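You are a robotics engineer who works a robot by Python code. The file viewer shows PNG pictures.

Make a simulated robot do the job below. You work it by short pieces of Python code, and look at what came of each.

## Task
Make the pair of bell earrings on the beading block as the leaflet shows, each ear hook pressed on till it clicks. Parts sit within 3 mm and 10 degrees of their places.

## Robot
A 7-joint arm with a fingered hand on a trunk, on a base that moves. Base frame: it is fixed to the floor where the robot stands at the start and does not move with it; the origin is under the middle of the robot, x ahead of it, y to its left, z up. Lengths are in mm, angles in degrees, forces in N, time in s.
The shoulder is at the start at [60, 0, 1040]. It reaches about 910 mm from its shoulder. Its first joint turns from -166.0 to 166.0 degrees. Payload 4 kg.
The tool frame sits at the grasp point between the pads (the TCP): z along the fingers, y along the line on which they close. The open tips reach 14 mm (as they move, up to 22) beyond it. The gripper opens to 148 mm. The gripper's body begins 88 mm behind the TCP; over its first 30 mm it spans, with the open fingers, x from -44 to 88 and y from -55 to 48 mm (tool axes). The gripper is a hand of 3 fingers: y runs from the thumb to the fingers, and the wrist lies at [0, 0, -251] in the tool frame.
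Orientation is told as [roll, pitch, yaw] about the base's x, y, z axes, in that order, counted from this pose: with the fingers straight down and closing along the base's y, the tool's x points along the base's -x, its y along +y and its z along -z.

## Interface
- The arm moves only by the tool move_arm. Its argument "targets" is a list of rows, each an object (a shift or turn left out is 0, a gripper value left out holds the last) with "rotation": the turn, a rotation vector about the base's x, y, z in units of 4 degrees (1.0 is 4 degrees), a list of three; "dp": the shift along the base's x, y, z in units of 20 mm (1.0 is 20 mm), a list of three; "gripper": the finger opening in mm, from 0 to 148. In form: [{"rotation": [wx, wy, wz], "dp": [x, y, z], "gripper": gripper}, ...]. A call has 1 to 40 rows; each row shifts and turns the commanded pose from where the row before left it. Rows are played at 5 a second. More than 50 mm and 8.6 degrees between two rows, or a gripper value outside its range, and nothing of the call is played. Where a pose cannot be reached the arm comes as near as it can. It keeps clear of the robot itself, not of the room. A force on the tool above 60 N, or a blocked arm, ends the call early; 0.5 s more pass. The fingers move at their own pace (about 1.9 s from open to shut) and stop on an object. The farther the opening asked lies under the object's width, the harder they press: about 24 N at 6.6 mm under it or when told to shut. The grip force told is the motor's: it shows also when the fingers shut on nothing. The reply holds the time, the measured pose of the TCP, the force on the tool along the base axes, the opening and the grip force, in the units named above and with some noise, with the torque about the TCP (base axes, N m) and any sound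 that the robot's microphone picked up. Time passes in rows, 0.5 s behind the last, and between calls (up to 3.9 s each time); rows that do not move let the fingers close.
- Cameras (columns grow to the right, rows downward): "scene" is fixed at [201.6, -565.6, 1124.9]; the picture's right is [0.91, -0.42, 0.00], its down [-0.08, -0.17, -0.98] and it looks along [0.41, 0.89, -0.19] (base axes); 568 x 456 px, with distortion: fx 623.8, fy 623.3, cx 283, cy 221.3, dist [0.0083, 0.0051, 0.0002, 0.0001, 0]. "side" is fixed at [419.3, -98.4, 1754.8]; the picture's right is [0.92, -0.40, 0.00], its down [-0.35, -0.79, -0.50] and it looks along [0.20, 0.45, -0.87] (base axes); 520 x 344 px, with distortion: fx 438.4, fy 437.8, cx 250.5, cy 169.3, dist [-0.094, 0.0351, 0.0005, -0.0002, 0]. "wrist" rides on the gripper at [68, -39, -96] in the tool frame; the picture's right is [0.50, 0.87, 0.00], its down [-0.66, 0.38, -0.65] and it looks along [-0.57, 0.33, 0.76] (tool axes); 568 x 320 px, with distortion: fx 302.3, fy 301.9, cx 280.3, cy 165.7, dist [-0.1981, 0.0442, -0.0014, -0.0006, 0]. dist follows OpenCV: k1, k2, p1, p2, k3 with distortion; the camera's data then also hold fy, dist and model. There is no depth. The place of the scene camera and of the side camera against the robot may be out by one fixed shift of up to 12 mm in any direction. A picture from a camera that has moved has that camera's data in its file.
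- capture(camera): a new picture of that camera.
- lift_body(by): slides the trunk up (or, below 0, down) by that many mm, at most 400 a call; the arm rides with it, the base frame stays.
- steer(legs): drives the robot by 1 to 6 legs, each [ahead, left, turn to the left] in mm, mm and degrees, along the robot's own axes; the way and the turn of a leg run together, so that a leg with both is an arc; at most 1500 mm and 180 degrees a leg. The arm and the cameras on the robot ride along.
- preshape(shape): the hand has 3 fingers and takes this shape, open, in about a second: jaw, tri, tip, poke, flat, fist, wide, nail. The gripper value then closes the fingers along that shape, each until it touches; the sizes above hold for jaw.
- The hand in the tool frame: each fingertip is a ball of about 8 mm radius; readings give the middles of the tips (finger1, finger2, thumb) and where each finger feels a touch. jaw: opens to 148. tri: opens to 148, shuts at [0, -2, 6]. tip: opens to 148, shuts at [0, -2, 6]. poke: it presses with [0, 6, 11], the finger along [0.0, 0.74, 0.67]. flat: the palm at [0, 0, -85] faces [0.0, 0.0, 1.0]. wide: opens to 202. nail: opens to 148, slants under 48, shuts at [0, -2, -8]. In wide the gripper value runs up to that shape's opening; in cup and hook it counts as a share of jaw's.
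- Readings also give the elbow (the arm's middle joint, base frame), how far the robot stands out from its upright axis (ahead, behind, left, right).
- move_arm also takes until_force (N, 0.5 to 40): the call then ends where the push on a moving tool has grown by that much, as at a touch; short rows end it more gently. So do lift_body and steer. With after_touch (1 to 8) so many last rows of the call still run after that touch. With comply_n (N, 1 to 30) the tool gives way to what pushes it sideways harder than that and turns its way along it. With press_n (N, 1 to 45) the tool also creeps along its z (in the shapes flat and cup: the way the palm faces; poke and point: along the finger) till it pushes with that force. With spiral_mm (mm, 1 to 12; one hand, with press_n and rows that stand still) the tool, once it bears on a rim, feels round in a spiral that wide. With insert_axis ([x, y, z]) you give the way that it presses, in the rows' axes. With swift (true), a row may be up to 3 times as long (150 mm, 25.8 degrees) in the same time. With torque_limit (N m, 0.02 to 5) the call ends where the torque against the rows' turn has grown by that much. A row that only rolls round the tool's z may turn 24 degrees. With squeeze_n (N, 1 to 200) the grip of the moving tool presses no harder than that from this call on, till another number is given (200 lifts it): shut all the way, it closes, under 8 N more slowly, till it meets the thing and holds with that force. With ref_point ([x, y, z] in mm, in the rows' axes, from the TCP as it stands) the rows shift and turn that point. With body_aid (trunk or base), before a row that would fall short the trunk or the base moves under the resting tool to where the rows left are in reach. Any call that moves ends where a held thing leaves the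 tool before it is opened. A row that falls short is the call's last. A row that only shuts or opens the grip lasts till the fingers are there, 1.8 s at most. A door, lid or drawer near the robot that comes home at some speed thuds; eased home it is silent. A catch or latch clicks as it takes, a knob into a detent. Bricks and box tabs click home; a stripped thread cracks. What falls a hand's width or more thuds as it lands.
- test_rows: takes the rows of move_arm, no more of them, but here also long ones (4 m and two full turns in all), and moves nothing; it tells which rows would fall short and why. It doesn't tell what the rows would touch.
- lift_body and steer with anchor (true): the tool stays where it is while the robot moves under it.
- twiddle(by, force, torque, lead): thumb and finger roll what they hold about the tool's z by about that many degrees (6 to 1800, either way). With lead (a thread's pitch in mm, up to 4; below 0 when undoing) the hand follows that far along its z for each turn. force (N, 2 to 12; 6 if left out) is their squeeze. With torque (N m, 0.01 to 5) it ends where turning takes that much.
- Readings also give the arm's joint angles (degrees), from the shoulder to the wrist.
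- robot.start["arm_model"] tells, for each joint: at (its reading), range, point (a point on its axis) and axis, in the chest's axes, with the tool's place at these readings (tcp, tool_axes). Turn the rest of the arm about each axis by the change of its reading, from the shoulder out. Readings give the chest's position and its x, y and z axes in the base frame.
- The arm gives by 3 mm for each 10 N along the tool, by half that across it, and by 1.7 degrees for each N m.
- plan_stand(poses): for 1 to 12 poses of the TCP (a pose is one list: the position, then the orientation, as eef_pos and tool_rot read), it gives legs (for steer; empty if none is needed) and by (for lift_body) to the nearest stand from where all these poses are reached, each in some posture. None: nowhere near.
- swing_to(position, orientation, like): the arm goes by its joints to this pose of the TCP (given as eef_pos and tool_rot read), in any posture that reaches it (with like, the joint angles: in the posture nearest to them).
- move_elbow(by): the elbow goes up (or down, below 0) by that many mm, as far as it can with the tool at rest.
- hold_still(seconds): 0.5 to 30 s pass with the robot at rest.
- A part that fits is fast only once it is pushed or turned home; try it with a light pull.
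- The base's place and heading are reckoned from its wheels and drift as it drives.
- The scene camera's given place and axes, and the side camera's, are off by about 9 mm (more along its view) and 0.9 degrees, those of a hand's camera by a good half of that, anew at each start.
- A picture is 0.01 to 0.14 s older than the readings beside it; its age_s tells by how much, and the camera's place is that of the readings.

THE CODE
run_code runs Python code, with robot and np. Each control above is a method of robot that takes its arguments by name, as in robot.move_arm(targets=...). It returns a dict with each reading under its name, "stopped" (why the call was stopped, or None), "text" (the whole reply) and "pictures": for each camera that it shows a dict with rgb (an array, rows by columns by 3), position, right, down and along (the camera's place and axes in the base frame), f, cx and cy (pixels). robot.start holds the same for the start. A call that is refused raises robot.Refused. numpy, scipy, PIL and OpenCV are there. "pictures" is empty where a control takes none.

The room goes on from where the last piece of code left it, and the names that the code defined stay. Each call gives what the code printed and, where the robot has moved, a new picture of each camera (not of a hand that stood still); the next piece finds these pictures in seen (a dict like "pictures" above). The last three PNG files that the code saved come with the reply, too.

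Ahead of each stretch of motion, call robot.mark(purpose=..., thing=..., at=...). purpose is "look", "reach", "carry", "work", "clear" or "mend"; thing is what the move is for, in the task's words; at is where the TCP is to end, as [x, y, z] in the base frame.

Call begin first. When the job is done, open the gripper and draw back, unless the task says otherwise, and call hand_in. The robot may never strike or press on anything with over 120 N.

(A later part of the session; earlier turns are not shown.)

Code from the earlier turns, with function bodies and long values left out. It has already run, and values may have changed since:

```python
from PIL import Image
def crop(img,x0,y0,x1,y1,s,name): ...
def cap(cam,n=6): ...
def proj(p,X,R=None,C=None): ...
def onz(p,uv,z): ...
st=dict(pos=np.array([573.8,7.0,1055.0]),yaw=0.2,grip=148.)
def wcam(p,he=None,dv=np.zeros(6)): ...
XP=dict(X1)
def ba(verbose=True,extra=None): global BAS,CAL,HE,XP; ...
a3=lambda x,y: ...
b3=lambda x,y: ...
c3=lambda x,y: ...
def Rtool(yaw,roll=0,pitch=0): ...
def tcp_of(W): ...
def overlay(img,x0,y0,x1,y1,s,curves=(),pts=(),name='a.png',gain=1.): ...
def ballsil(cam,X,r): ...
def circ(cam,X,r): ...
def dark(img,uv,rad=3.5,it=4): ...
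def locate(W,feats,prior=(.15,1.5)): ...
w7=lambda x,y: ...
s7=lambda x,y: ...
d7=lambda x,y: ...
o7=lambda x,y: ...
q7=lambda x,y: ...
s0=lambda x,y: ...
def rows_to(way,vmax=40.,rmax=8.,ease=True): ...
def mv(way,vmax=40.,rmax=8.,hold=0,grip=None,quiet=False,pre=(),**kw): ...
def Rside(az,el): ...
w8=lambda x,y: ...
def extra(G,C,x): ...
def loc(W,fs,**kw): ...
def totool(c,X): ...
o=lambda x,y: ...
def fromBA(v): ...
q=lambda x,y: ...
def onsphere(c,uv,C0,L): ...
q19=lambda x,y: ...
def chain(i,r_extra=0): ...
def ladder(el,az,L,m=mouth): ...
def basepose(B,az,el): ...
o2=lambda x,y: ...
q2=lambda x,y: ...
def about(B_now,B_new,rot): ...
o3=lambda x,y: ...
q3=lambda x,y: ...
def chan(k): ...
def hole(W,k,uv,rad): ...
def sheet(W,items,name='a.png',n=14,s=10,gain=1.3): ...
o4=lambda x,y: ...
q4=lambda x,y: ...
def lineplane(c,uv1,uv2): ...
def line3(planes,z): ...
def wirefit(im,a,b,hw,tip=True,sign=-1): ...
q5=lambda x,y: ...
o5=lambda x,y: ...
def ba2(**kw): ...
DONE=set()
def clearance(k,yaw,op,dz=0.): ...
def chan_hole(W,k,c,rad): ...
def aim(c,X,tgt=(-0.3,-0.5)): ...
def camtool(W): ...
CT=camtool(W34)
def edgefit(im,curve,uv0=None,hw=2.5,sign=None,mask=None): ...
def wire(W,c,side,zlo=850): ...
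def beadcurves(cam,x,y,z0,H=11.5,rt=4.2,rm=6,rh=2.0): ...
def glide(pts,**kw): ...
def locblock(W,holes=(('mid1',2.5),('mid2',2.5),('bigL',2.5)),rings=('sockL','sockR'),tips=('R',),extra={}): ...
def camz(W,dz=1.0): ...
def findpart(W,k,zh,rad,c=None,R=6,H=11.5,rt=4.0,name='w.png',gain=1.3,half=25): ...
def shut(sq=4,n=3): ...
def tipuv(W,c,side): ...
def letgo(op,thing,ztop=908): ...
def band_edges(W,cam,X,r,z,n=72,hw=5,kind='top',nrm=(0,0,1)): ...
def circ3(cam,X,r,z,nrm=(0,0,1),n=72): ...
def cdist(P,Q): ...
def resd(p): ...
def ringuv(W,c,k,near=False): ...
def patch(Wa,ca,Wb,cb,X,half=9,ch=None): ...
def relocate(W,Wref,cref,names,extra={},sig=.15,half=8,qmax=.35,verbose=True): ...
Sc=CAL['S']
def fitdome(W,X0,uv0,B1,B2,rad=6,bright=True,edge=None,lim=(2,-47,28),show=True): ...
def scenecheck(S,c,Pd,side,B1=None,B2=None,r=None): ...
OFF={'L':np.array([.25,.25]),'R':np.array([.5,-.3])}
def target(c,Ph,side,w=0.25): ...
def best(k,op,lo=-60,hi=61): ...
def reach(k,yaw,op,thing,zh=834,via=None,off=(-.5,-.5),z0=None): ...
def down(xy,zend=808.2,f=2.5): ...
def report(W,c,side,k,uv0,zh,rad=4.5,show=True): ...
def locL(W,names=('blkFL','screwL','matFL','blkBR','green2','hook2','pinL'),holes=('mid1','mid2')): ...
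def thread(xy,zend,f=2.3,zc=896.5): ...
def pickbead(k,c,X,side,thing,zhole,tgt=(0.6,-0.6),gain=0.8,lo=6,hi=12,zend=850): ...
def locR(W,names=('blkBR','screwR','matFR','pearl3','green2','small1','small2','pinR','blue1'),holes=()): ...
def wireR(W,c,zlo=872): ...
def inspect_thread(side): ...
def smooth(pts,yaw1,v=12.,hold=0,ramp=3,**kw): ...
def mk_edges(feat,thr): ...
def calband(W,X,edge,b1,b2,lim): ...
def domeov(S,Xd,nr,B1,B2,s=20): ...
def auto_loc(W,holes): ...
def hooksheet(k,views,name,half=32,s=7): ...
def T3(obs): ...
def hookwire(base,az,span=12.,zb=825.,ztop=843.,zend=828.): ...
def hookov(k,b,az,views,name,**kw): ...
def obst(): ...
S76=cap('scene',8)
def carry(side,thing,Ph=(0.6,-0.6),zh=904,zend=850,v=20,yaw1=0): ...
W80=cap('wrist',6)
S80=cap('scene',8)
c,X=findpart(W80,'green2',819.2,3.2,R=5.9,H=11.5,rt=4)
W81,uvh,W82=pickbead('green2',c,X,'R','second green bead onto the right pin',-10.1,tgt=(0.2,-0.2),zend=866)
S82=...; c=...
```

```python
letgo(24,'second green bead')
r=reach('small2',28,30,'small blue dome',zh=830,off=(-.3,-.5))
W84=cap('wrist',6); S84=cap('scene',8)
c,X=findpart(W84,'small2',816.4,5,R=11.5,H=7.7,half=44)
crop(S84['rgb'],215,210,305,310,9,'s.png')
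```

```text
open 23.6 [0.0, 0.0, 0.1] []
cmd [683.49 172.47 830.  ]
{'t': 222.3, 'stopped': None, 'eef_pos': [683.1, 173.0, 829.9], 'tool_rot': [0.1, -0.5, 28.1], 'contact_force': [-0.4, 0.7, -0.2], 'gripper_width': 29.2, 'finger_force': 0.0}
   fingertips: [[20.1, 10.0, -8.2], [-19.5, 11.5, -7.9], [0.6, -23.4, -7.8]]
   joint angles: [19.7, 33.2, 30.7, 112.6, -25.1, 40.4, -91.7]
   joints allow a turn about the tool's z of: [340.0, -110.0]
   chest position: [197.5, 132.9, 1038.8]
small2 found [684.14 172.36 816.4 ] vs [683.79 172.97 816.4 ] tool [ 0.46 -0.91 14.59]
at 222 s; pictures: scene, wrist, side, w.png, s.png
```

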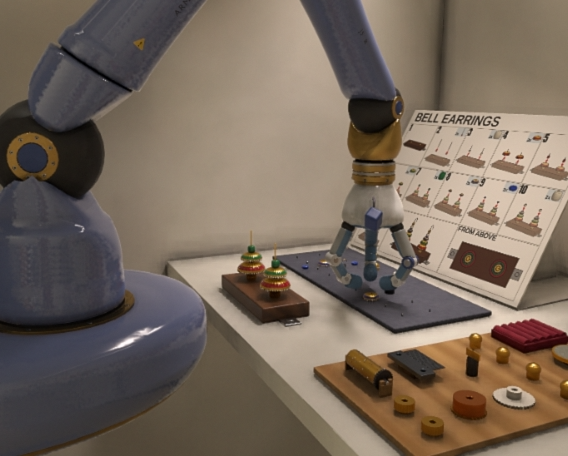

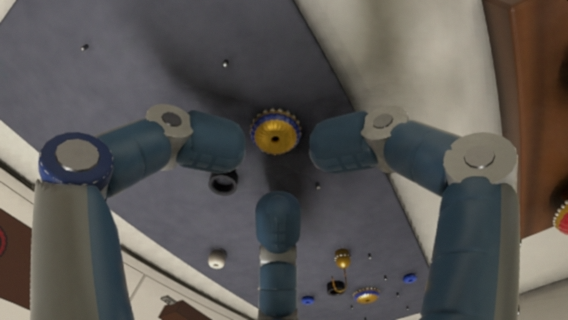

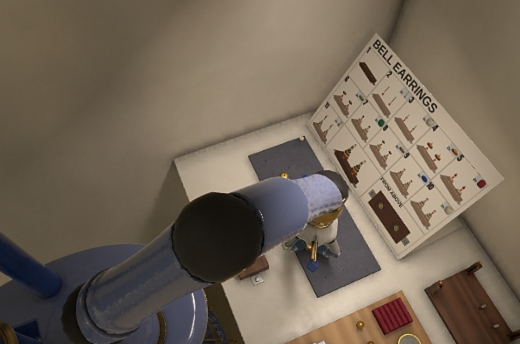

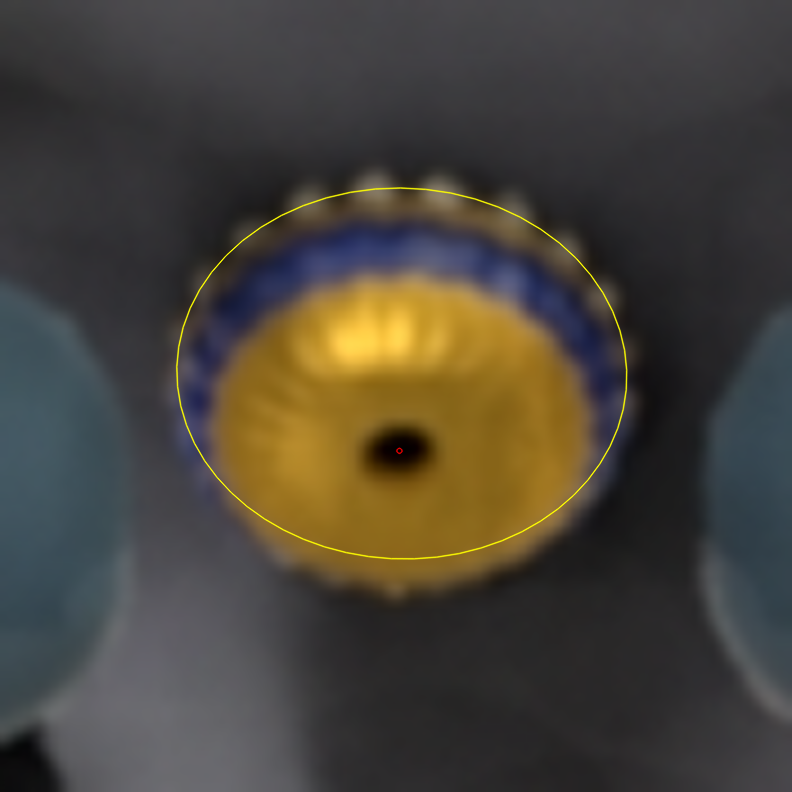

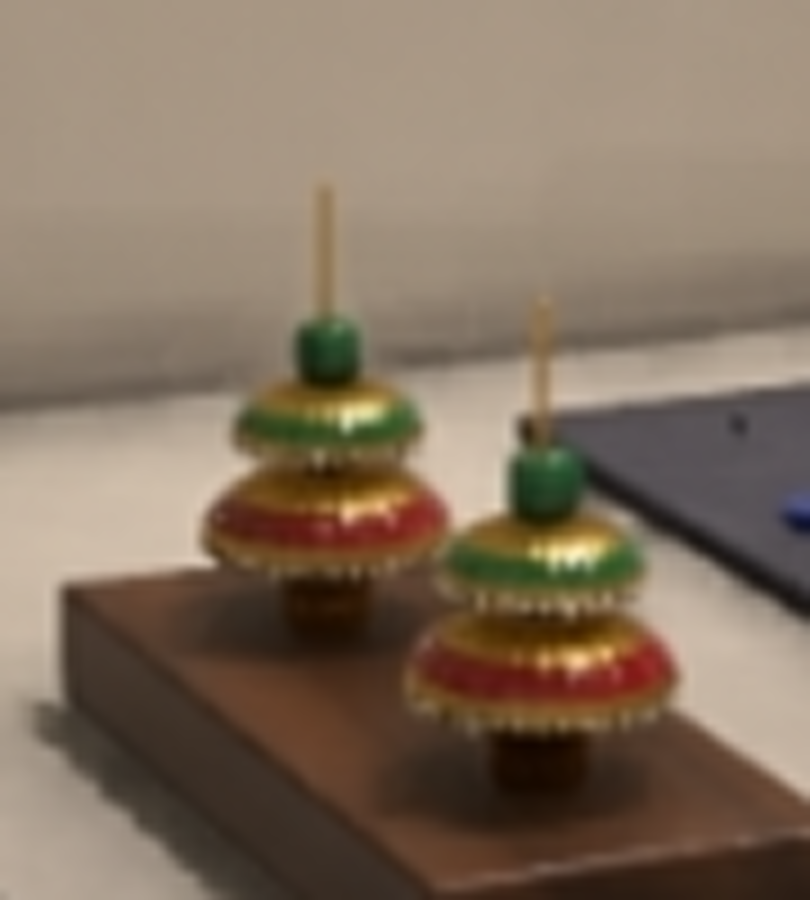

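```python
xy=st['pos'][:2]+0.7*(aim(c,X,(0.6,0.0))-st['pos'][:2]); print(xy)
down(xy,807.3,f=4.5)
if st['pos'][2]<811:
    r=shut(5); W85=cap('wrist',6)
    uvh=dark(W85['f32'],proj(CT,[0.5,0,-7.5])[0],6); print(uvh,onz(CT,uvh,-7.5).round(2))
    robot.mark(purpose='carry',thing='small blue dome onto the right pin',at=[545.5,201.4,872])
    x,y,_=st['pos']; r=glide([(x,y,810),(x,y,815),(x,y,822)])
    W86=cap('wrist',6); u2=dark(W86['f32'],uvh,6); print(u2,onz(CT,u2,-7.5).round(2))
    Image.fromarray(np.hstack([overlay(W['rgb'],232,115,322,205,9,name=None,gain=1.4) for W in (W85,W86)])).save('w.png')
```

```text
[683.961 172.029]
cmd [683.96 172.03 807.3 ]
{'t': 223.8, 'stopped': None, 'eef_pos': [683.3, 173.2, 807.4], 'tool_rot': [0.1, -0.5, 28.1], 'contact_force': [0.3, -0.3, 1.7], 'gripper_width': 29.7, 'finger_force': 0.2}
   fingertips: [[20.1, 10.0, -8.2], [-19.5, 11.5, -7.9], [0.6, -23.4, -7.8]]
   touch: [-, -, [0.8, -23.2, -0.6]]
   joint angles: [18.1, 35.8, 28.8, 112.9, -27.1, 37.5, -90.0]
   joints allow a turn about the tool's z of: [340.0, -110.0]
   chest position: [197.5, 132.9, 1038.8]
{'t': 224.9, 'stopped': None, 'eef_pos': [683.1, 173.3, 807.4], 'tool_rot': [0.1, -0.5, 28.1], 'contact_force': [-0.2, -0.6, 1.8], 'gripper_width': 18.6, 'finger_force': 4.8}
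   mean force: [0.1, 0.25, 1.12]
   fingertips: [[14.7, 7.5, -8.8], [-14.3, 8.2, -8.0], [0.4, -17.3, -9.3]]
   touch: [[9.7, 4.3, -2.2], [-9.4, 5.9, -2.3], [0.8, -12.4, -1.5]]
   joint angles: [18.1, 35.8, 28.8, 112.9, -27.1, 37.5, -90.1]
   joints allow a turn about the tool's z of: [340.0, -110.0]
   chest position: [197.5, 132.9, 1038.8]
[276.94  172.199] [[ 0.79  0.22 -7.5 ]]
cmd [683.96 172.03 822.  ]
{'t': 225.9, 'stopped': None, 'eef_pos': [682.9, 173.4, 823.1], 'tool_rot': [0.1, -0.5, 28.1], 'contact_force': [0.0, -0.9, 0.8], 'gripper_width': 18.0, 'finger_force': 5.1}
   fingertips: [[14.6, 7.8, -8.1], [-14.3, 8.2, -8.0], [0.4, -17.3, -9.3]]
   touch: [[9.6, 4.9, -2.0], [-9.8, 5.1, -2.4], [1.0, -12.1, -1.0]]
   joint angles: [19.1, 34.2, 30.0, 112.6, -25.8, 39.4, -91.1]
   joints allow a turn about the tool's z of: [340.0, -110.0]
   chest position: [197.5, 132.9, 1038.8]
[277.188 171.521] [[ 1.15  0.13 -7.5 ]]
at 226 s; pictures: scene, wrist, side, w.png
```

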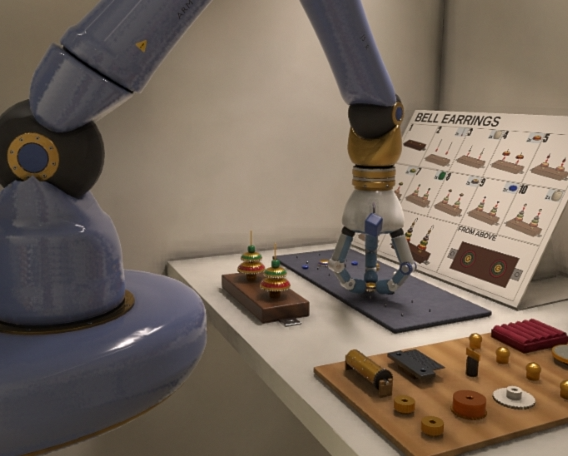

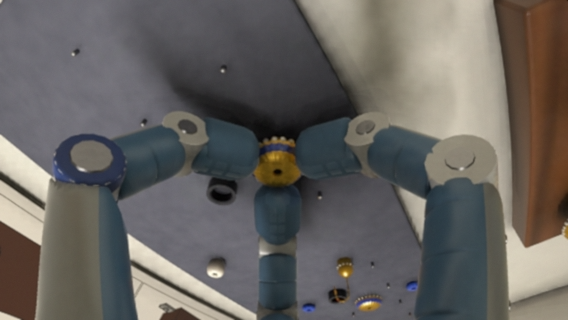

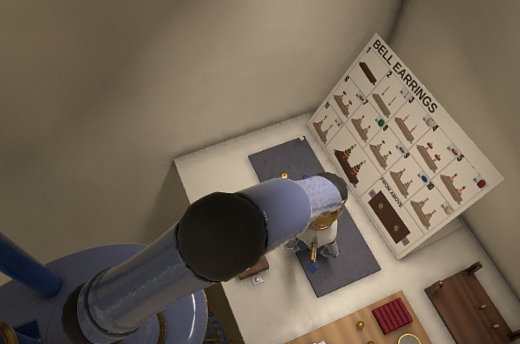

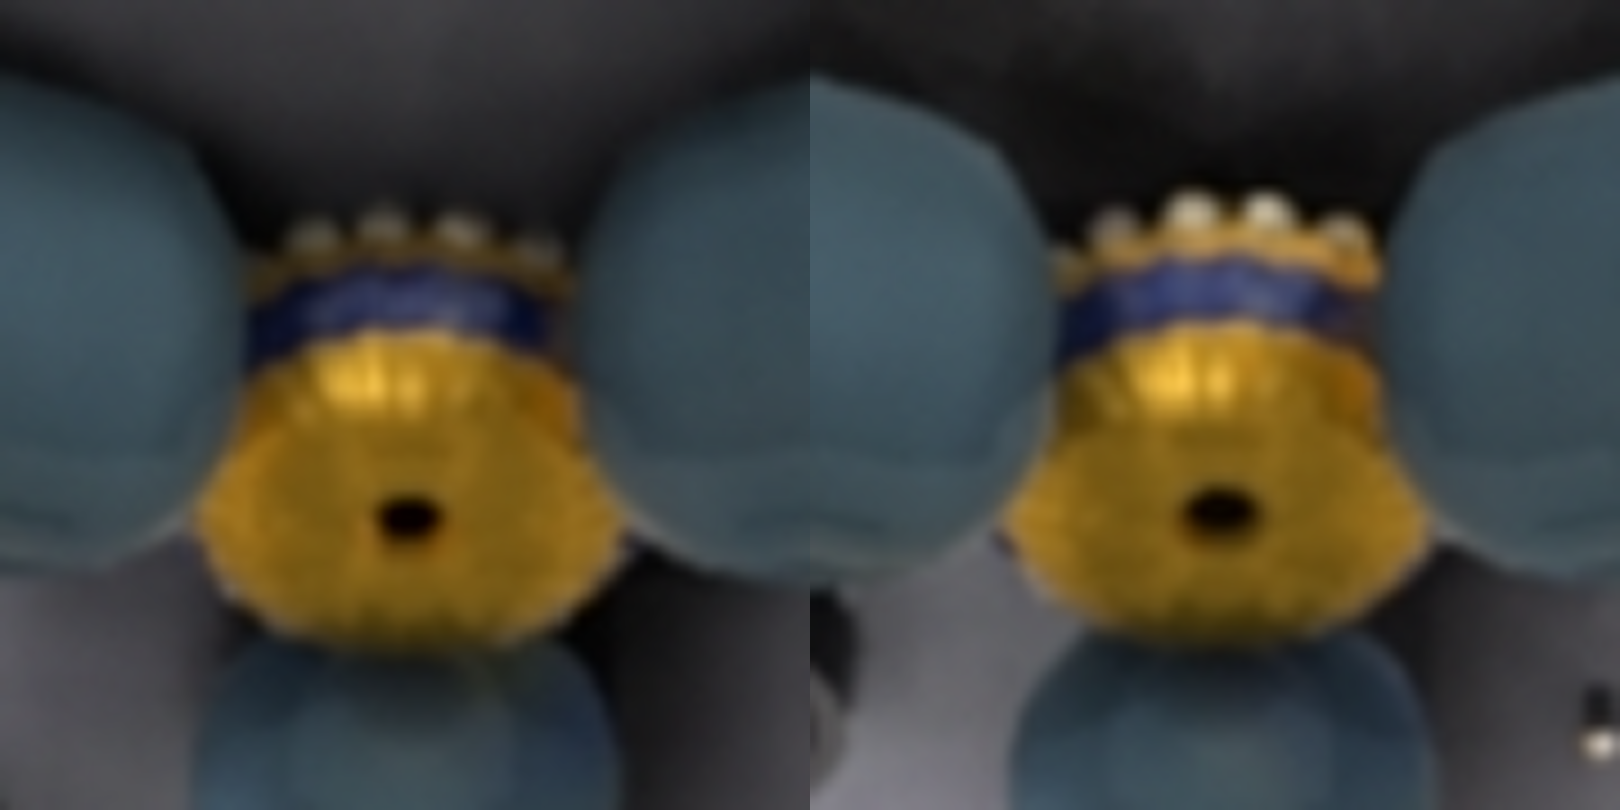

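```python
DONE.add('small2'); XP['tipR']=np.array([545.2,201.5,897.8])
x,y,_=st['pos']; t=XP['tipR'][:2]+[0.9,-0.2]-OFF['R']
r=smooth([(x,y,868),(x-30,y+6,902),(t[0]+45,t[1]-9,916),(t[0]+4,t[1]-1,917),(t[0],t[1],910),(t[0],t[1],902)],0,v=10,hold=1,yawspan=(.1,.75))
W87=cap('wrist',8); S87=cap('scene',10)
a=overlay(W87['rgb'],232,105,322,205,9,name=None,gain=1.2); b=overlay(S87['rgb'],250,220,300,270,18,name=None,gain=1.3); Image.fromarray(np.hstack([a,b])).save('w.png')
```

```text
cmd [545.9 201.3 902. ] 25 rows
{'t': 231.0, 'stopped': None, 'eef_pos': [544.2, 202.4, 900.5], 'tool_rot': [0.1, -0.2, 0.0], 'contact_force': [-0.1, -0.1, -0.5], 'gripper_width': 16.5, 'finger_force': 4.7}
   fingertips: [[14.3, 7.0, -8.0], [-13.9, 6.7, -7.4], [0.1, -17.3, -7.1]]
   touch: [[9.6, 3.3, -0.3], [-9.9, 5.5, -1.3], [0.8, -12.4, -0.5]]
   joint angles: [20.8, 3.9, 35.0, 135.9, -3.3, 40.7, -73.2]
   joints allow a turn about the tool's z of: [240.0, -100.0]
   chest position: [197.5, 132.9, 1038.8]
at 231 s; pictures: scene, wrist, side, w.png
```

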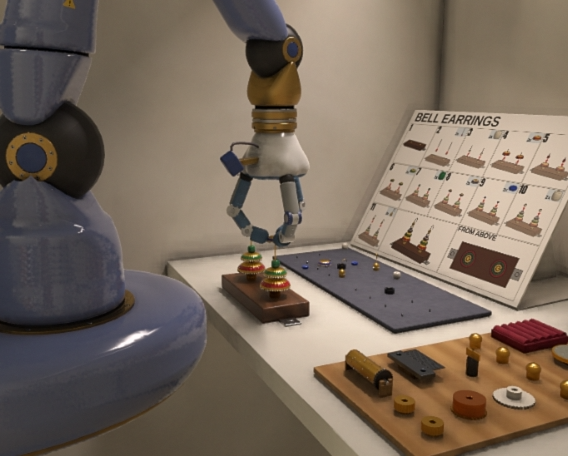

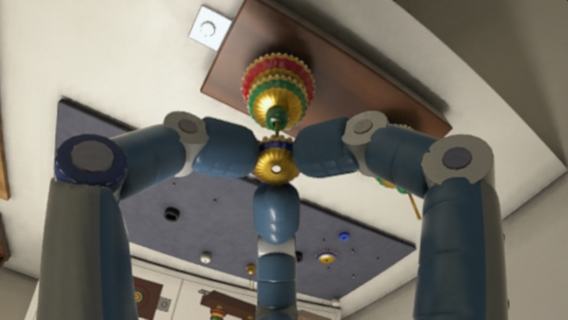

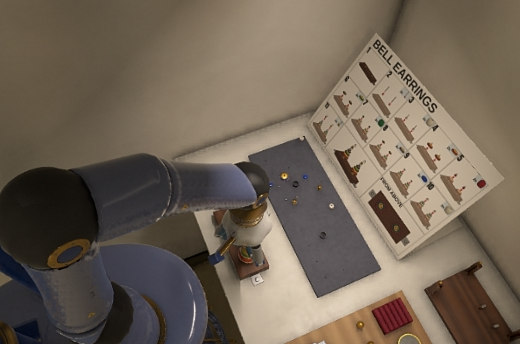

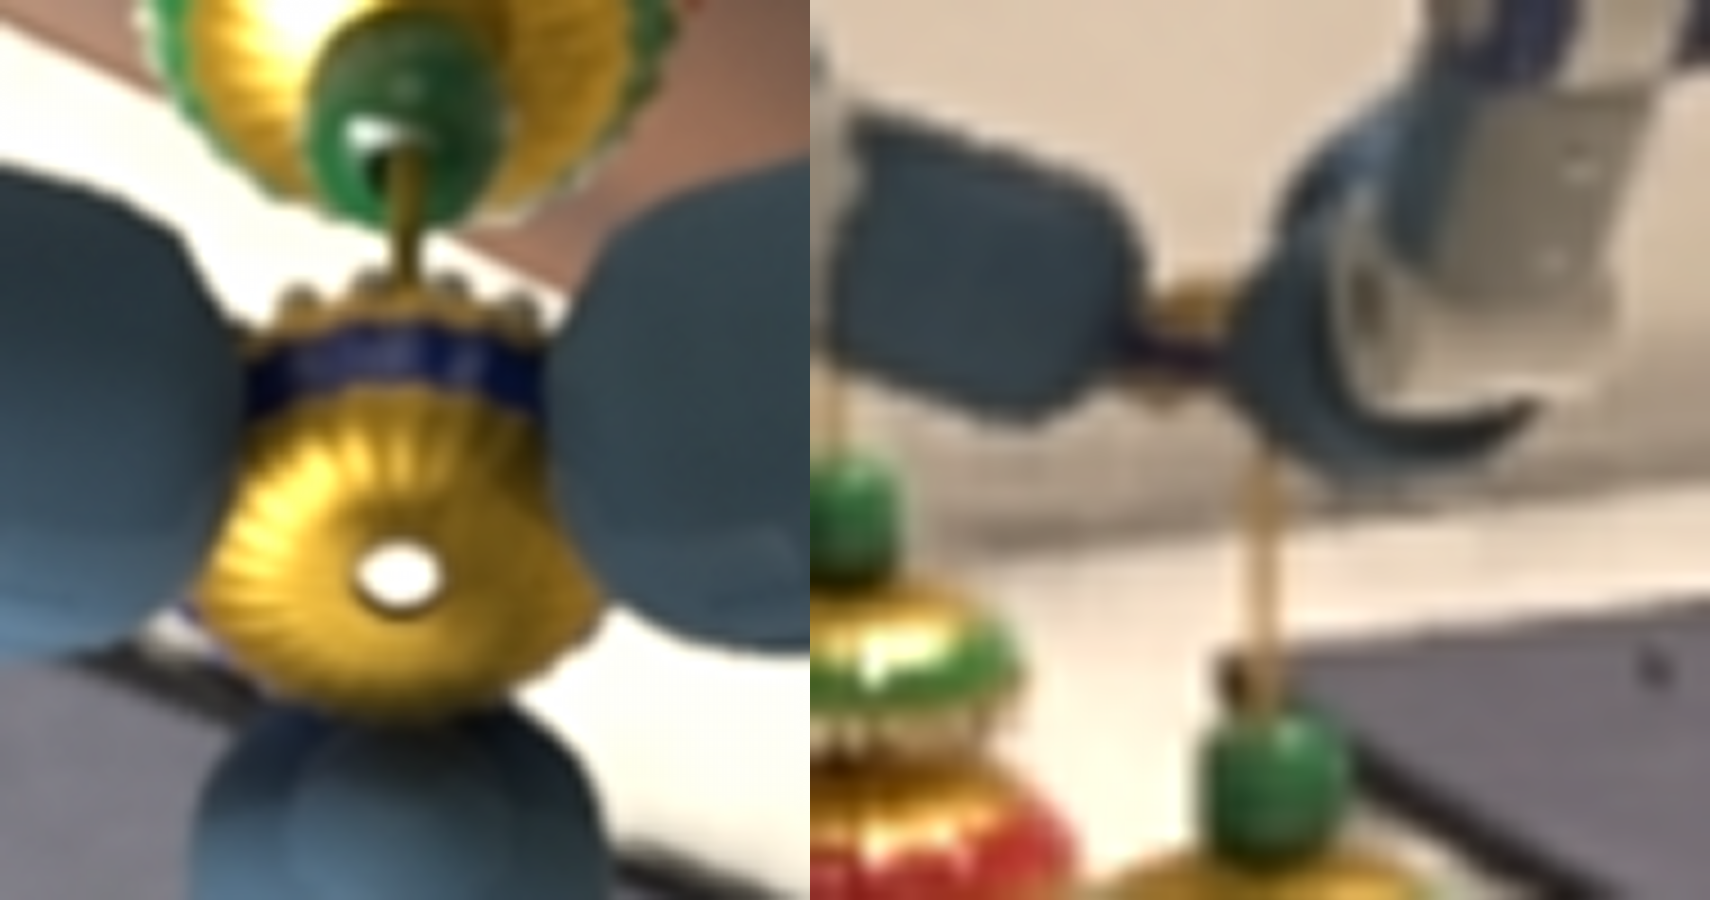

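```python
c=locR(W87,names=('blkBR','screwR','matFR','pearl3','small1','pinR','blue1')); print({k:v.tolist() for k,v in c['res'].items()},c['tcp']-st['pos'])
uvb=dark(255-W87['f32'][:,:,2:3],(276,168.4),6); print(uvb)
SB1,SB2=np.array([9.3,1.7]),np.array([11.3,4.2])
T=[domeov(S84,np.r_[XP['small1'][:2],816.4],(0,0,-1),SB1,SB2),domeov(S82,np.r_[XP['small2'][:2],816.4],(0,0,-1),SB1,SB2)]
for z in (907.5,908.5):
    Xw=onz(c,uvb,z)[0]; print(z,(XP['tipR']-Xw)[:2].round(2),totool(c,Xw).round(2)); T.append(domeov(S87,Xw,(0,0,-1),SB1,SB2))
Image.fromarray(np.vstack([np.hstack(T[:2]),np.hstack(T[2:])])).save('s.png')
print(wirefit(S84['f32'][:,:,2],(274.6,254),(274.6,243),2.0),proj(Sc,XP['tipR']))
print(wirefit(W87['f32'][:,:,2],(276.7,123),(276.5,137),3.0,tip=False),proj(c,[XP['tipR']-[0,0,22],XP['tipR']-[0,0,12]]))
```

```text
skip screwR 0.39
skip blue1 0.38
{'blkBR': [0.53, -0.0], 'matFR': [-0.05, 0.03], 'pearl3': [0.02, -0.01], 'small1': [-0.05, -0.04], 'pinR': [-0.09, 0.0]} [0.186 0.551 0.927]
[276.    168.384]
907.5 [-0.88 -0.14] [-0.01 -0.19 -4.57]
908.5 [-0.11  0.28] [ 0.75 -0.61 -5.58]
(array([274.648, 254.   ]), array([274.835, 246.901])) [[274.351 243.366]]
(array([276.813, 123.001]), array([276.551, 137.001])) [[277.55  123.17 ]
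 [277.335 135.219]]
at 231 s; pictures: s.png
```

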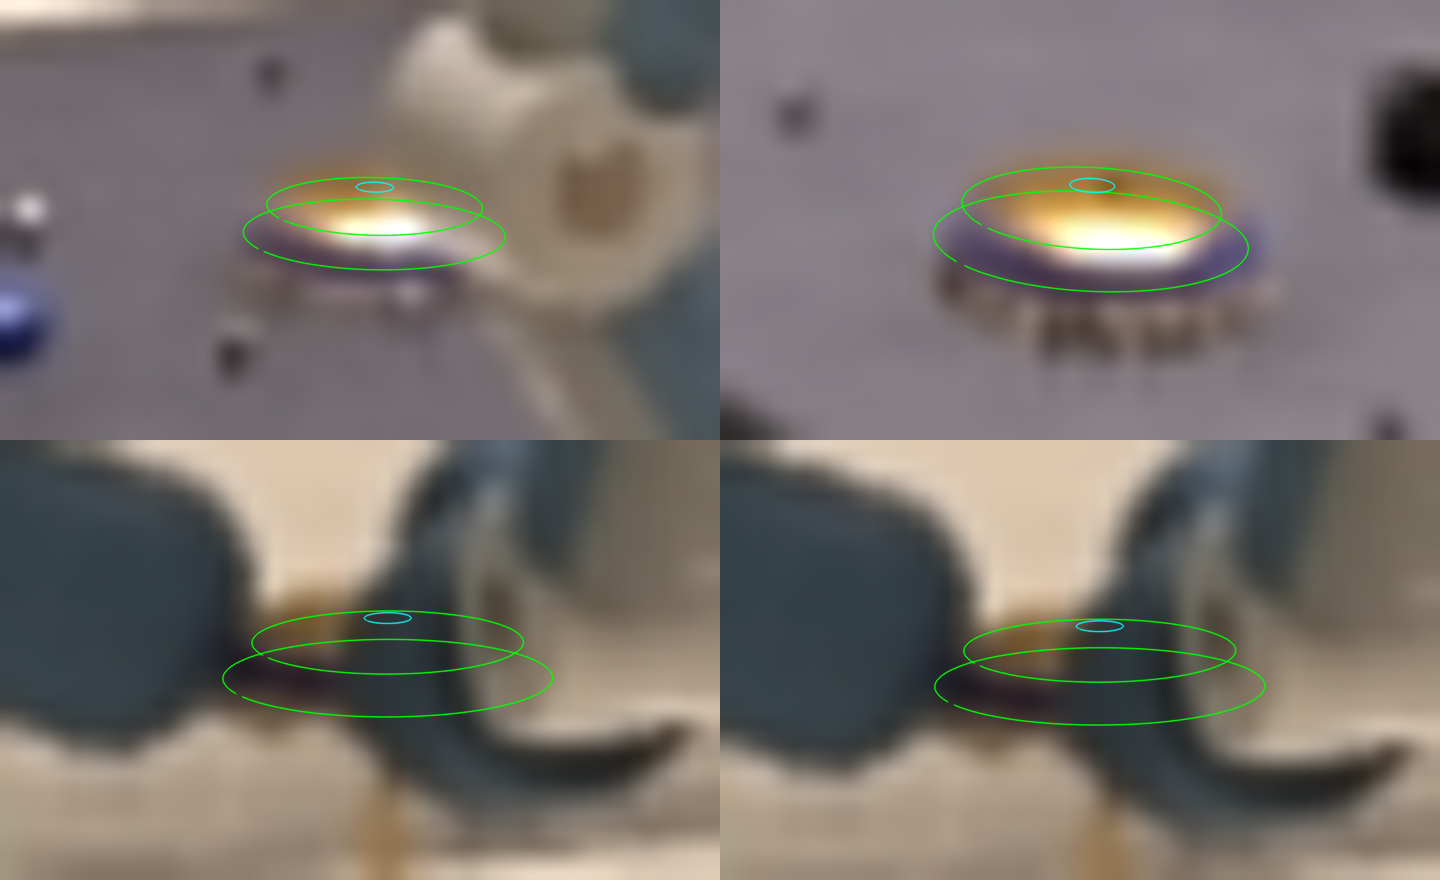

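```python
XP['tipR']=np.array([545.45,201.4,897.8])
r=thread(st['pos'][:2]+[0.45,0.2],872,zc=892)
W88,S88=inspect_thread('R')
print([(y,round(float(clearance('small1',y,29)[0]),1),clearance('small1',y,29)[1]) for y in range(-36,-24,1)])
```

```text
cmd [546.35 201.5  872.  ]
{'t': 233.6, 'stopped': None, 'eef_pos': [545.8, 202.1, 870.7], 'tool_rot': [0.1, -0.2, 0.0], 'contact_force': [-0.2, 0.4, -0.2], 'gripper_width': 17.3, 'finger_force': 4.7}
   fingertips: [[13.6, 8.0, -8.9], [-13.9, 6.7, -7.4], [0.1, -17.3, -7.1]]
   touch: [[9.8, 5.0, -1.0], [-9.1, 5.0, -0.5], [1.3, -12.0, -0.9]]
   joint angles: [18.8, 9.3, 33.9, 137.6, -8.9, 34.8, -67.8]
   joints allow a turn about the tool's z of: [250.0, -160.0]
   chest position: [197.6, 132.9, 1038.8]
[(-36, -0.4, 'post6'), (-35, -0.1, 'post6'), (-34, 0.2, 'post6'), (-33, 0.6, 'post6'), (-32, 1.0, 'post6'), (-31, 1.3, 'post6'), (-30, 1.7, 'post7'), (-29, 1.3, 'post7'), (-28, 0.9, 'post7'), (-27, 0.5, 'post7'), (-26, 0.1, 'post7'), (-25, -0.2, 'post7')]
at 234 s; pictures: scene, wrist, side, w.png
```

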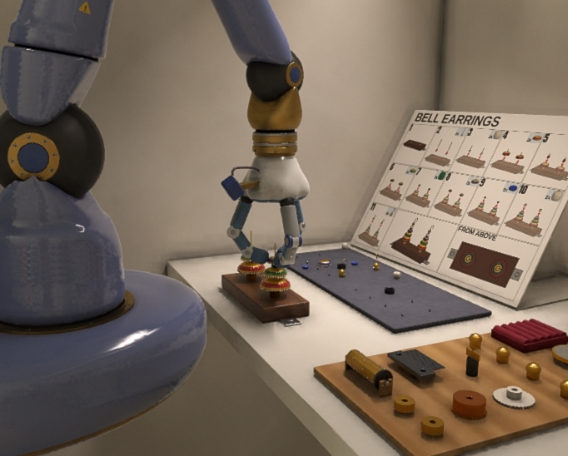

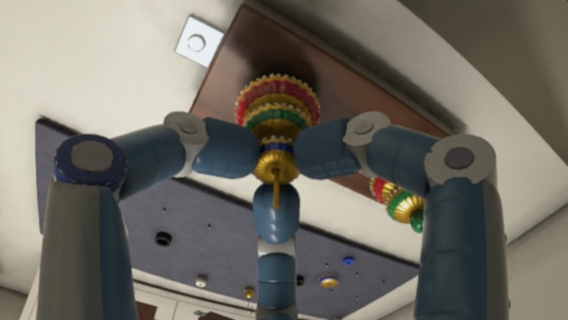

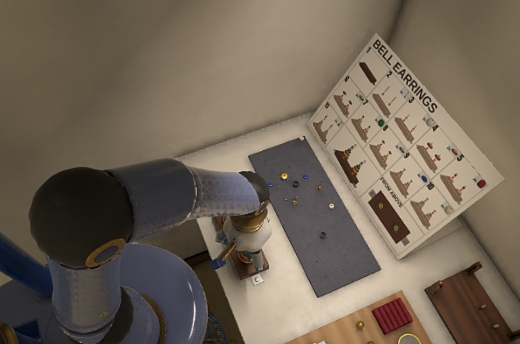

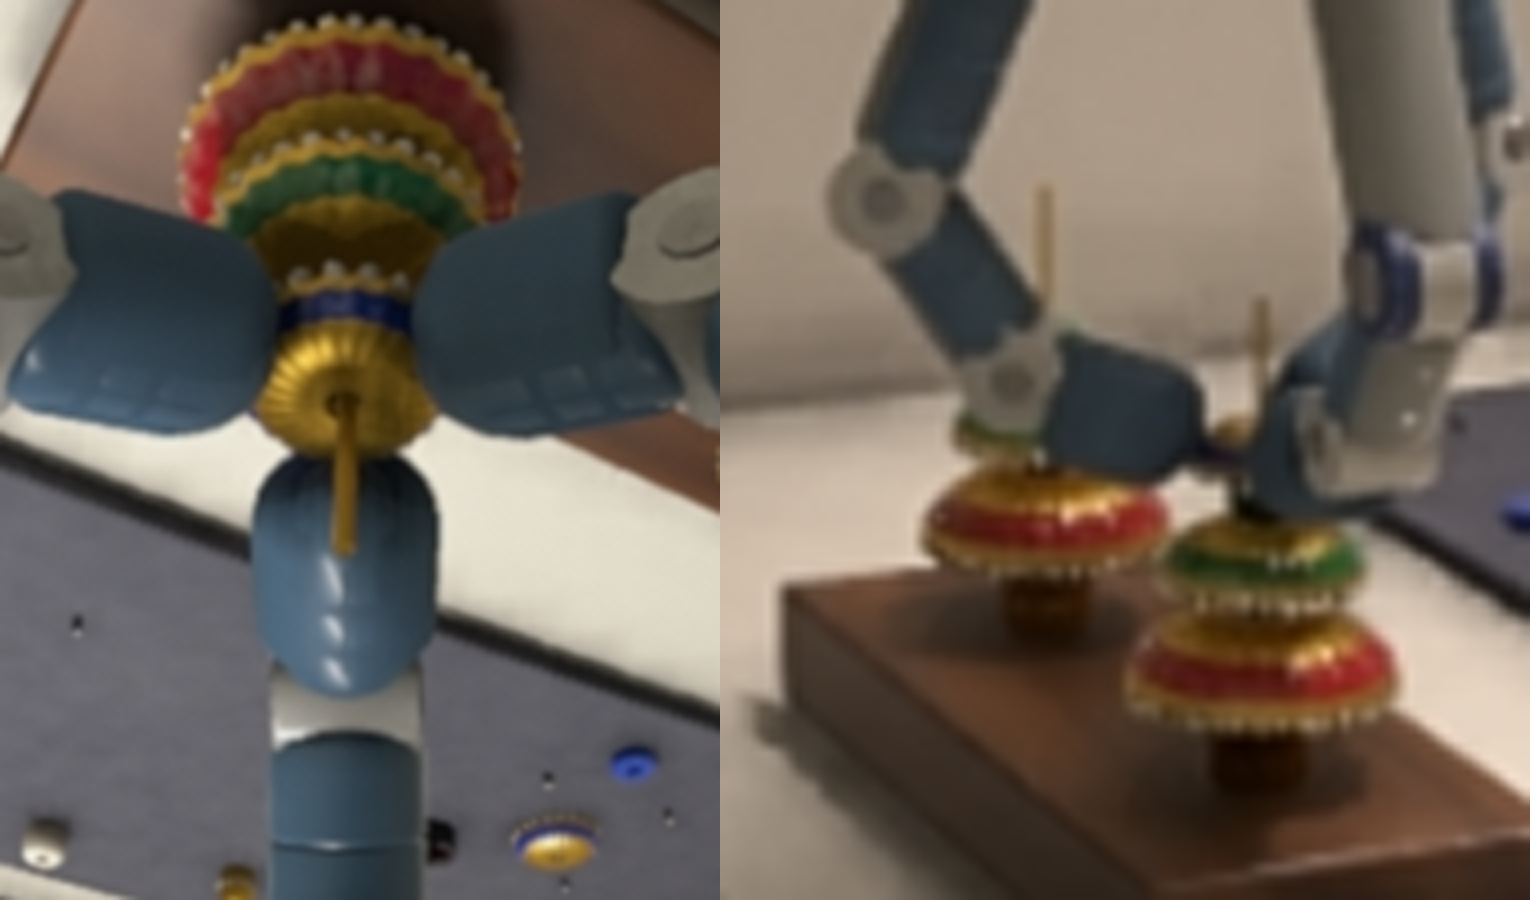

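```python
letgo(30,'small blue dome')
r=reach('small1',-30,30,'second small blue dome',zh=830,off=(-.3,-.5))
W89=cap('wrist',6); S89=cap('scene',8)
c,X=findpart(W89,'small1',816.4,5,R=11.5,H=7.7,half=44)
crop(S89['rgb'],215,210,305,310,9,'s.png')
```

```text
open 29.0 [0.4, 0.3, 0.5] []
cmd [707.26 357.25 830.  ]
{'t': 237.6, 'stopped': None, 'eef_pos': [707.3, 358.6, 830.5], 'tool_rot': [0.0, -0.1, -30.0], 'contact_force': [1.0, 0.7, -0.3], 'gripper_width': 29.3, 'finger_force': 0.0}
   fingertips: [[19.7, 11.7, -8.3], [-19.9, 10.4, -8.2], [-0.7, -22.8, -7.9]]
   joint angles: [-9.3, 41.9, 24.2, 93.9, -21.6, 48.8, -17.4]
   joints allow a turn about the tool's z of: [250.0, -180.0]
   chest position: [197.5, 132.9, 1038.8]
small1 found [707.37 358.31 816.4 ] vs [707.56 357.75 816.4 ] tool [ 0.52  0.01 14.6 ]
at 238 s; pictures: scene, wrist, side, w.png, s.png
```

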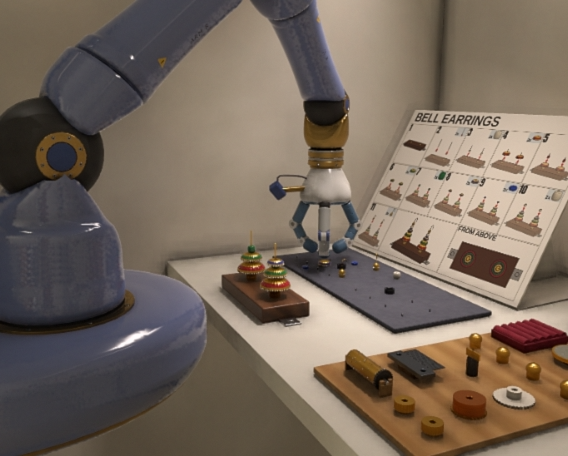

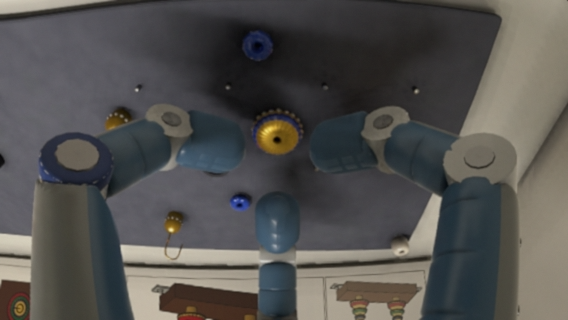

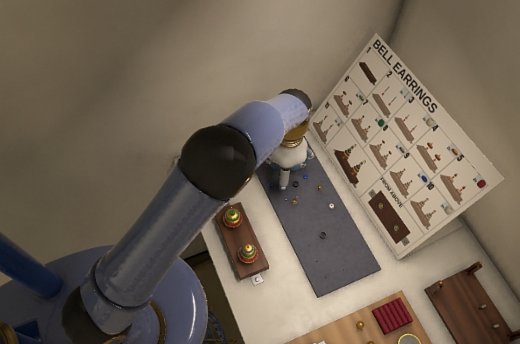

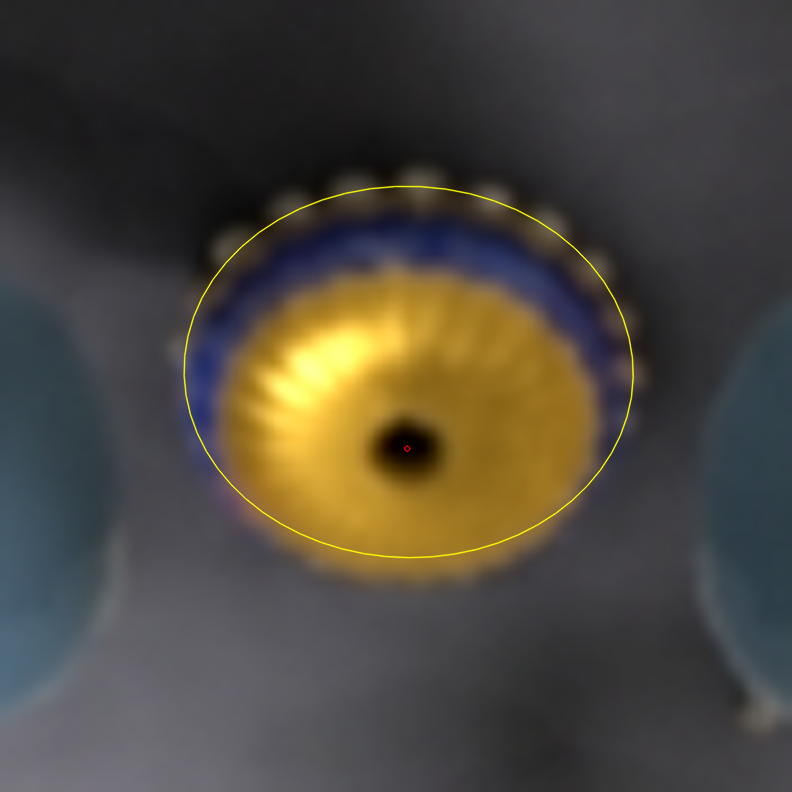

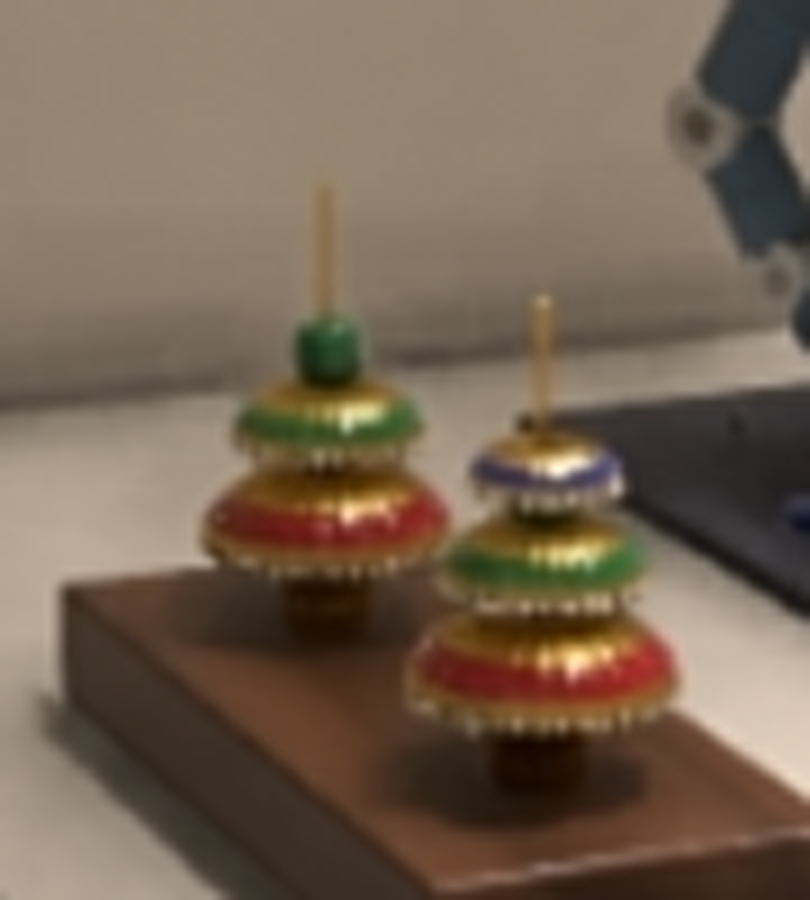

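```python
xy=st['pos'][:2]+0.7*(aim(c,X,(0.6,0.0))-st['pos'][:2]); print(xy)
down(xy,807.3,f=4.5)
if st['pos'][2]<809:
    r=shut(5); W90=cap('wrist',6)
    uvh=dark(W90['f32'],proj(CT,[0.5,0,-7.5])[0],6); Ph=onz(CT,uvh,-7.5)[0]; print(uvh,Ph.round(2))
    overlay(W90['rgb'],232,115,322,205,6,name='w0.png',gain=1.4)
    if 16.5<r['gripper_width']<21 and np.linalg.norm(Ph[:2]-[.7,0])<1.6:
        DONE.add('small1')
        x,y,_=st['pos']; t=XP['tipL'][:2]+[0.7,0.3]-OFF['L']; u=(t-[x,y])/np.linalg.norm(t-[x,y])
        robot.mark(purpose='carry',thing='second small blue dome onto the left pin',at=[t[0],t[1],872])
        r=smooth([(x,y,868),(x+30*u[0],y+30*u[1],902),(t[0]-50*u[0],t[1]-50*u[1],916),(t[0]-4*u[0],t[1]-4*u[1],917),(t[0],t[1],910),(t[0],t[1],902)],0,v=10.5,hold=1,yawspan=(.15,.75))
        W91=cap('wrist',8); S91=cap('scene',10)
        a=overlay(W91['rgb'],232,105,322,205,9,name=None,gain=1.2); b=overlay(S91['rgb'],226,207,276,257,18,name=None,gain=1.3); Image.fromarray(np.hstack([a,b])).save('w.png')
```

```text
[707.348 357.222]
cmd [707.35 357.22 807.3 ]
{'t': 239.2, 'stopped': None, 'eef_pos': [707.8, 359.1, 808.8], 'tool_rot': [0.1, -0.1, -30.0], 'contact_force': [-0.9, -0.3, 0.3], 'gripper_width': 29.3, 'finger_force': 0.1}
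   fingertips: [[19.7, 11.7, -8.3], [-19.9, 10.4, -8.2], [-0.7, -22.8, -7.9]]
   joint angles: [-10.1, 44.1, 23.2, 94.2, -22.5, 46.2, -16.7]
   joints allow a turn about the tool's z of: [250.0, -180.0]
   chest position: [197.6, 133.0, 1038.8]
{'t': 240.3, 'stopped': None, 'eef_pos': [707.7, 359.1, 809.0], 'tool_rot': [0.1, -0.1, -30.0], 'contact_force': [0.0, 0.0, 0.6], 'gripper_width': 17.5, 'finger_force': 5.0}
   mean force: [-0.12, -0.06, 1.14]
   fingertips: [[15.2, 8.2, -7.8], [-14.3, 8.2, -8.9], [-0.1, -17.1, -8.5]]
   touch: [[11.5, 5.0, -0.2], [-9.8, 5.5, -1.4], [-0.3, -12.4, -1.9]]
   joint angles: [-10.1, 44.0, 23.2, 94.2, -22.5, 46.2, -16.7]
   joints allow a turn about the tool's z of: [250.0, -180.0]
   chest position: [197.6, 133.0, 1038.8]
[277.435 170.741] [ 1.55  0.01 -7.5 ]
cmd [546.1  291.45 902.  ] 28 rows
{'t': 246.0, 'stopped': None, 'eef_pos': [546.5, 292.3, 900.7], 'tool_rot': [0.0, -0.5, -0.1], 'contact_force': [0.0, 0.7, 0.5], 'gripper_width': 17.0, 'finger_force': 5.2}
   fingertips: [[13.5, 6.9, -8.7], [-14.6, 7.6, -7.2], [-0.1, -17.1, -8.5]]
   touch: [[11.2, 3.6, -1.4], [-9.9, 3.4, -1.1], [-0.1, -12.3, 0.2]]
   joint angles: [9.6, 10.7, 41.5, 129.7, -10.9, 42.4, -50.3]
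   joints allow a turn about the tool's z of: [230.0, -170.0]
   chest position: [196.7, 134.2, 1038.8]
at 246 s; pictures: scene, wrist, side, w0.png, w.png
```

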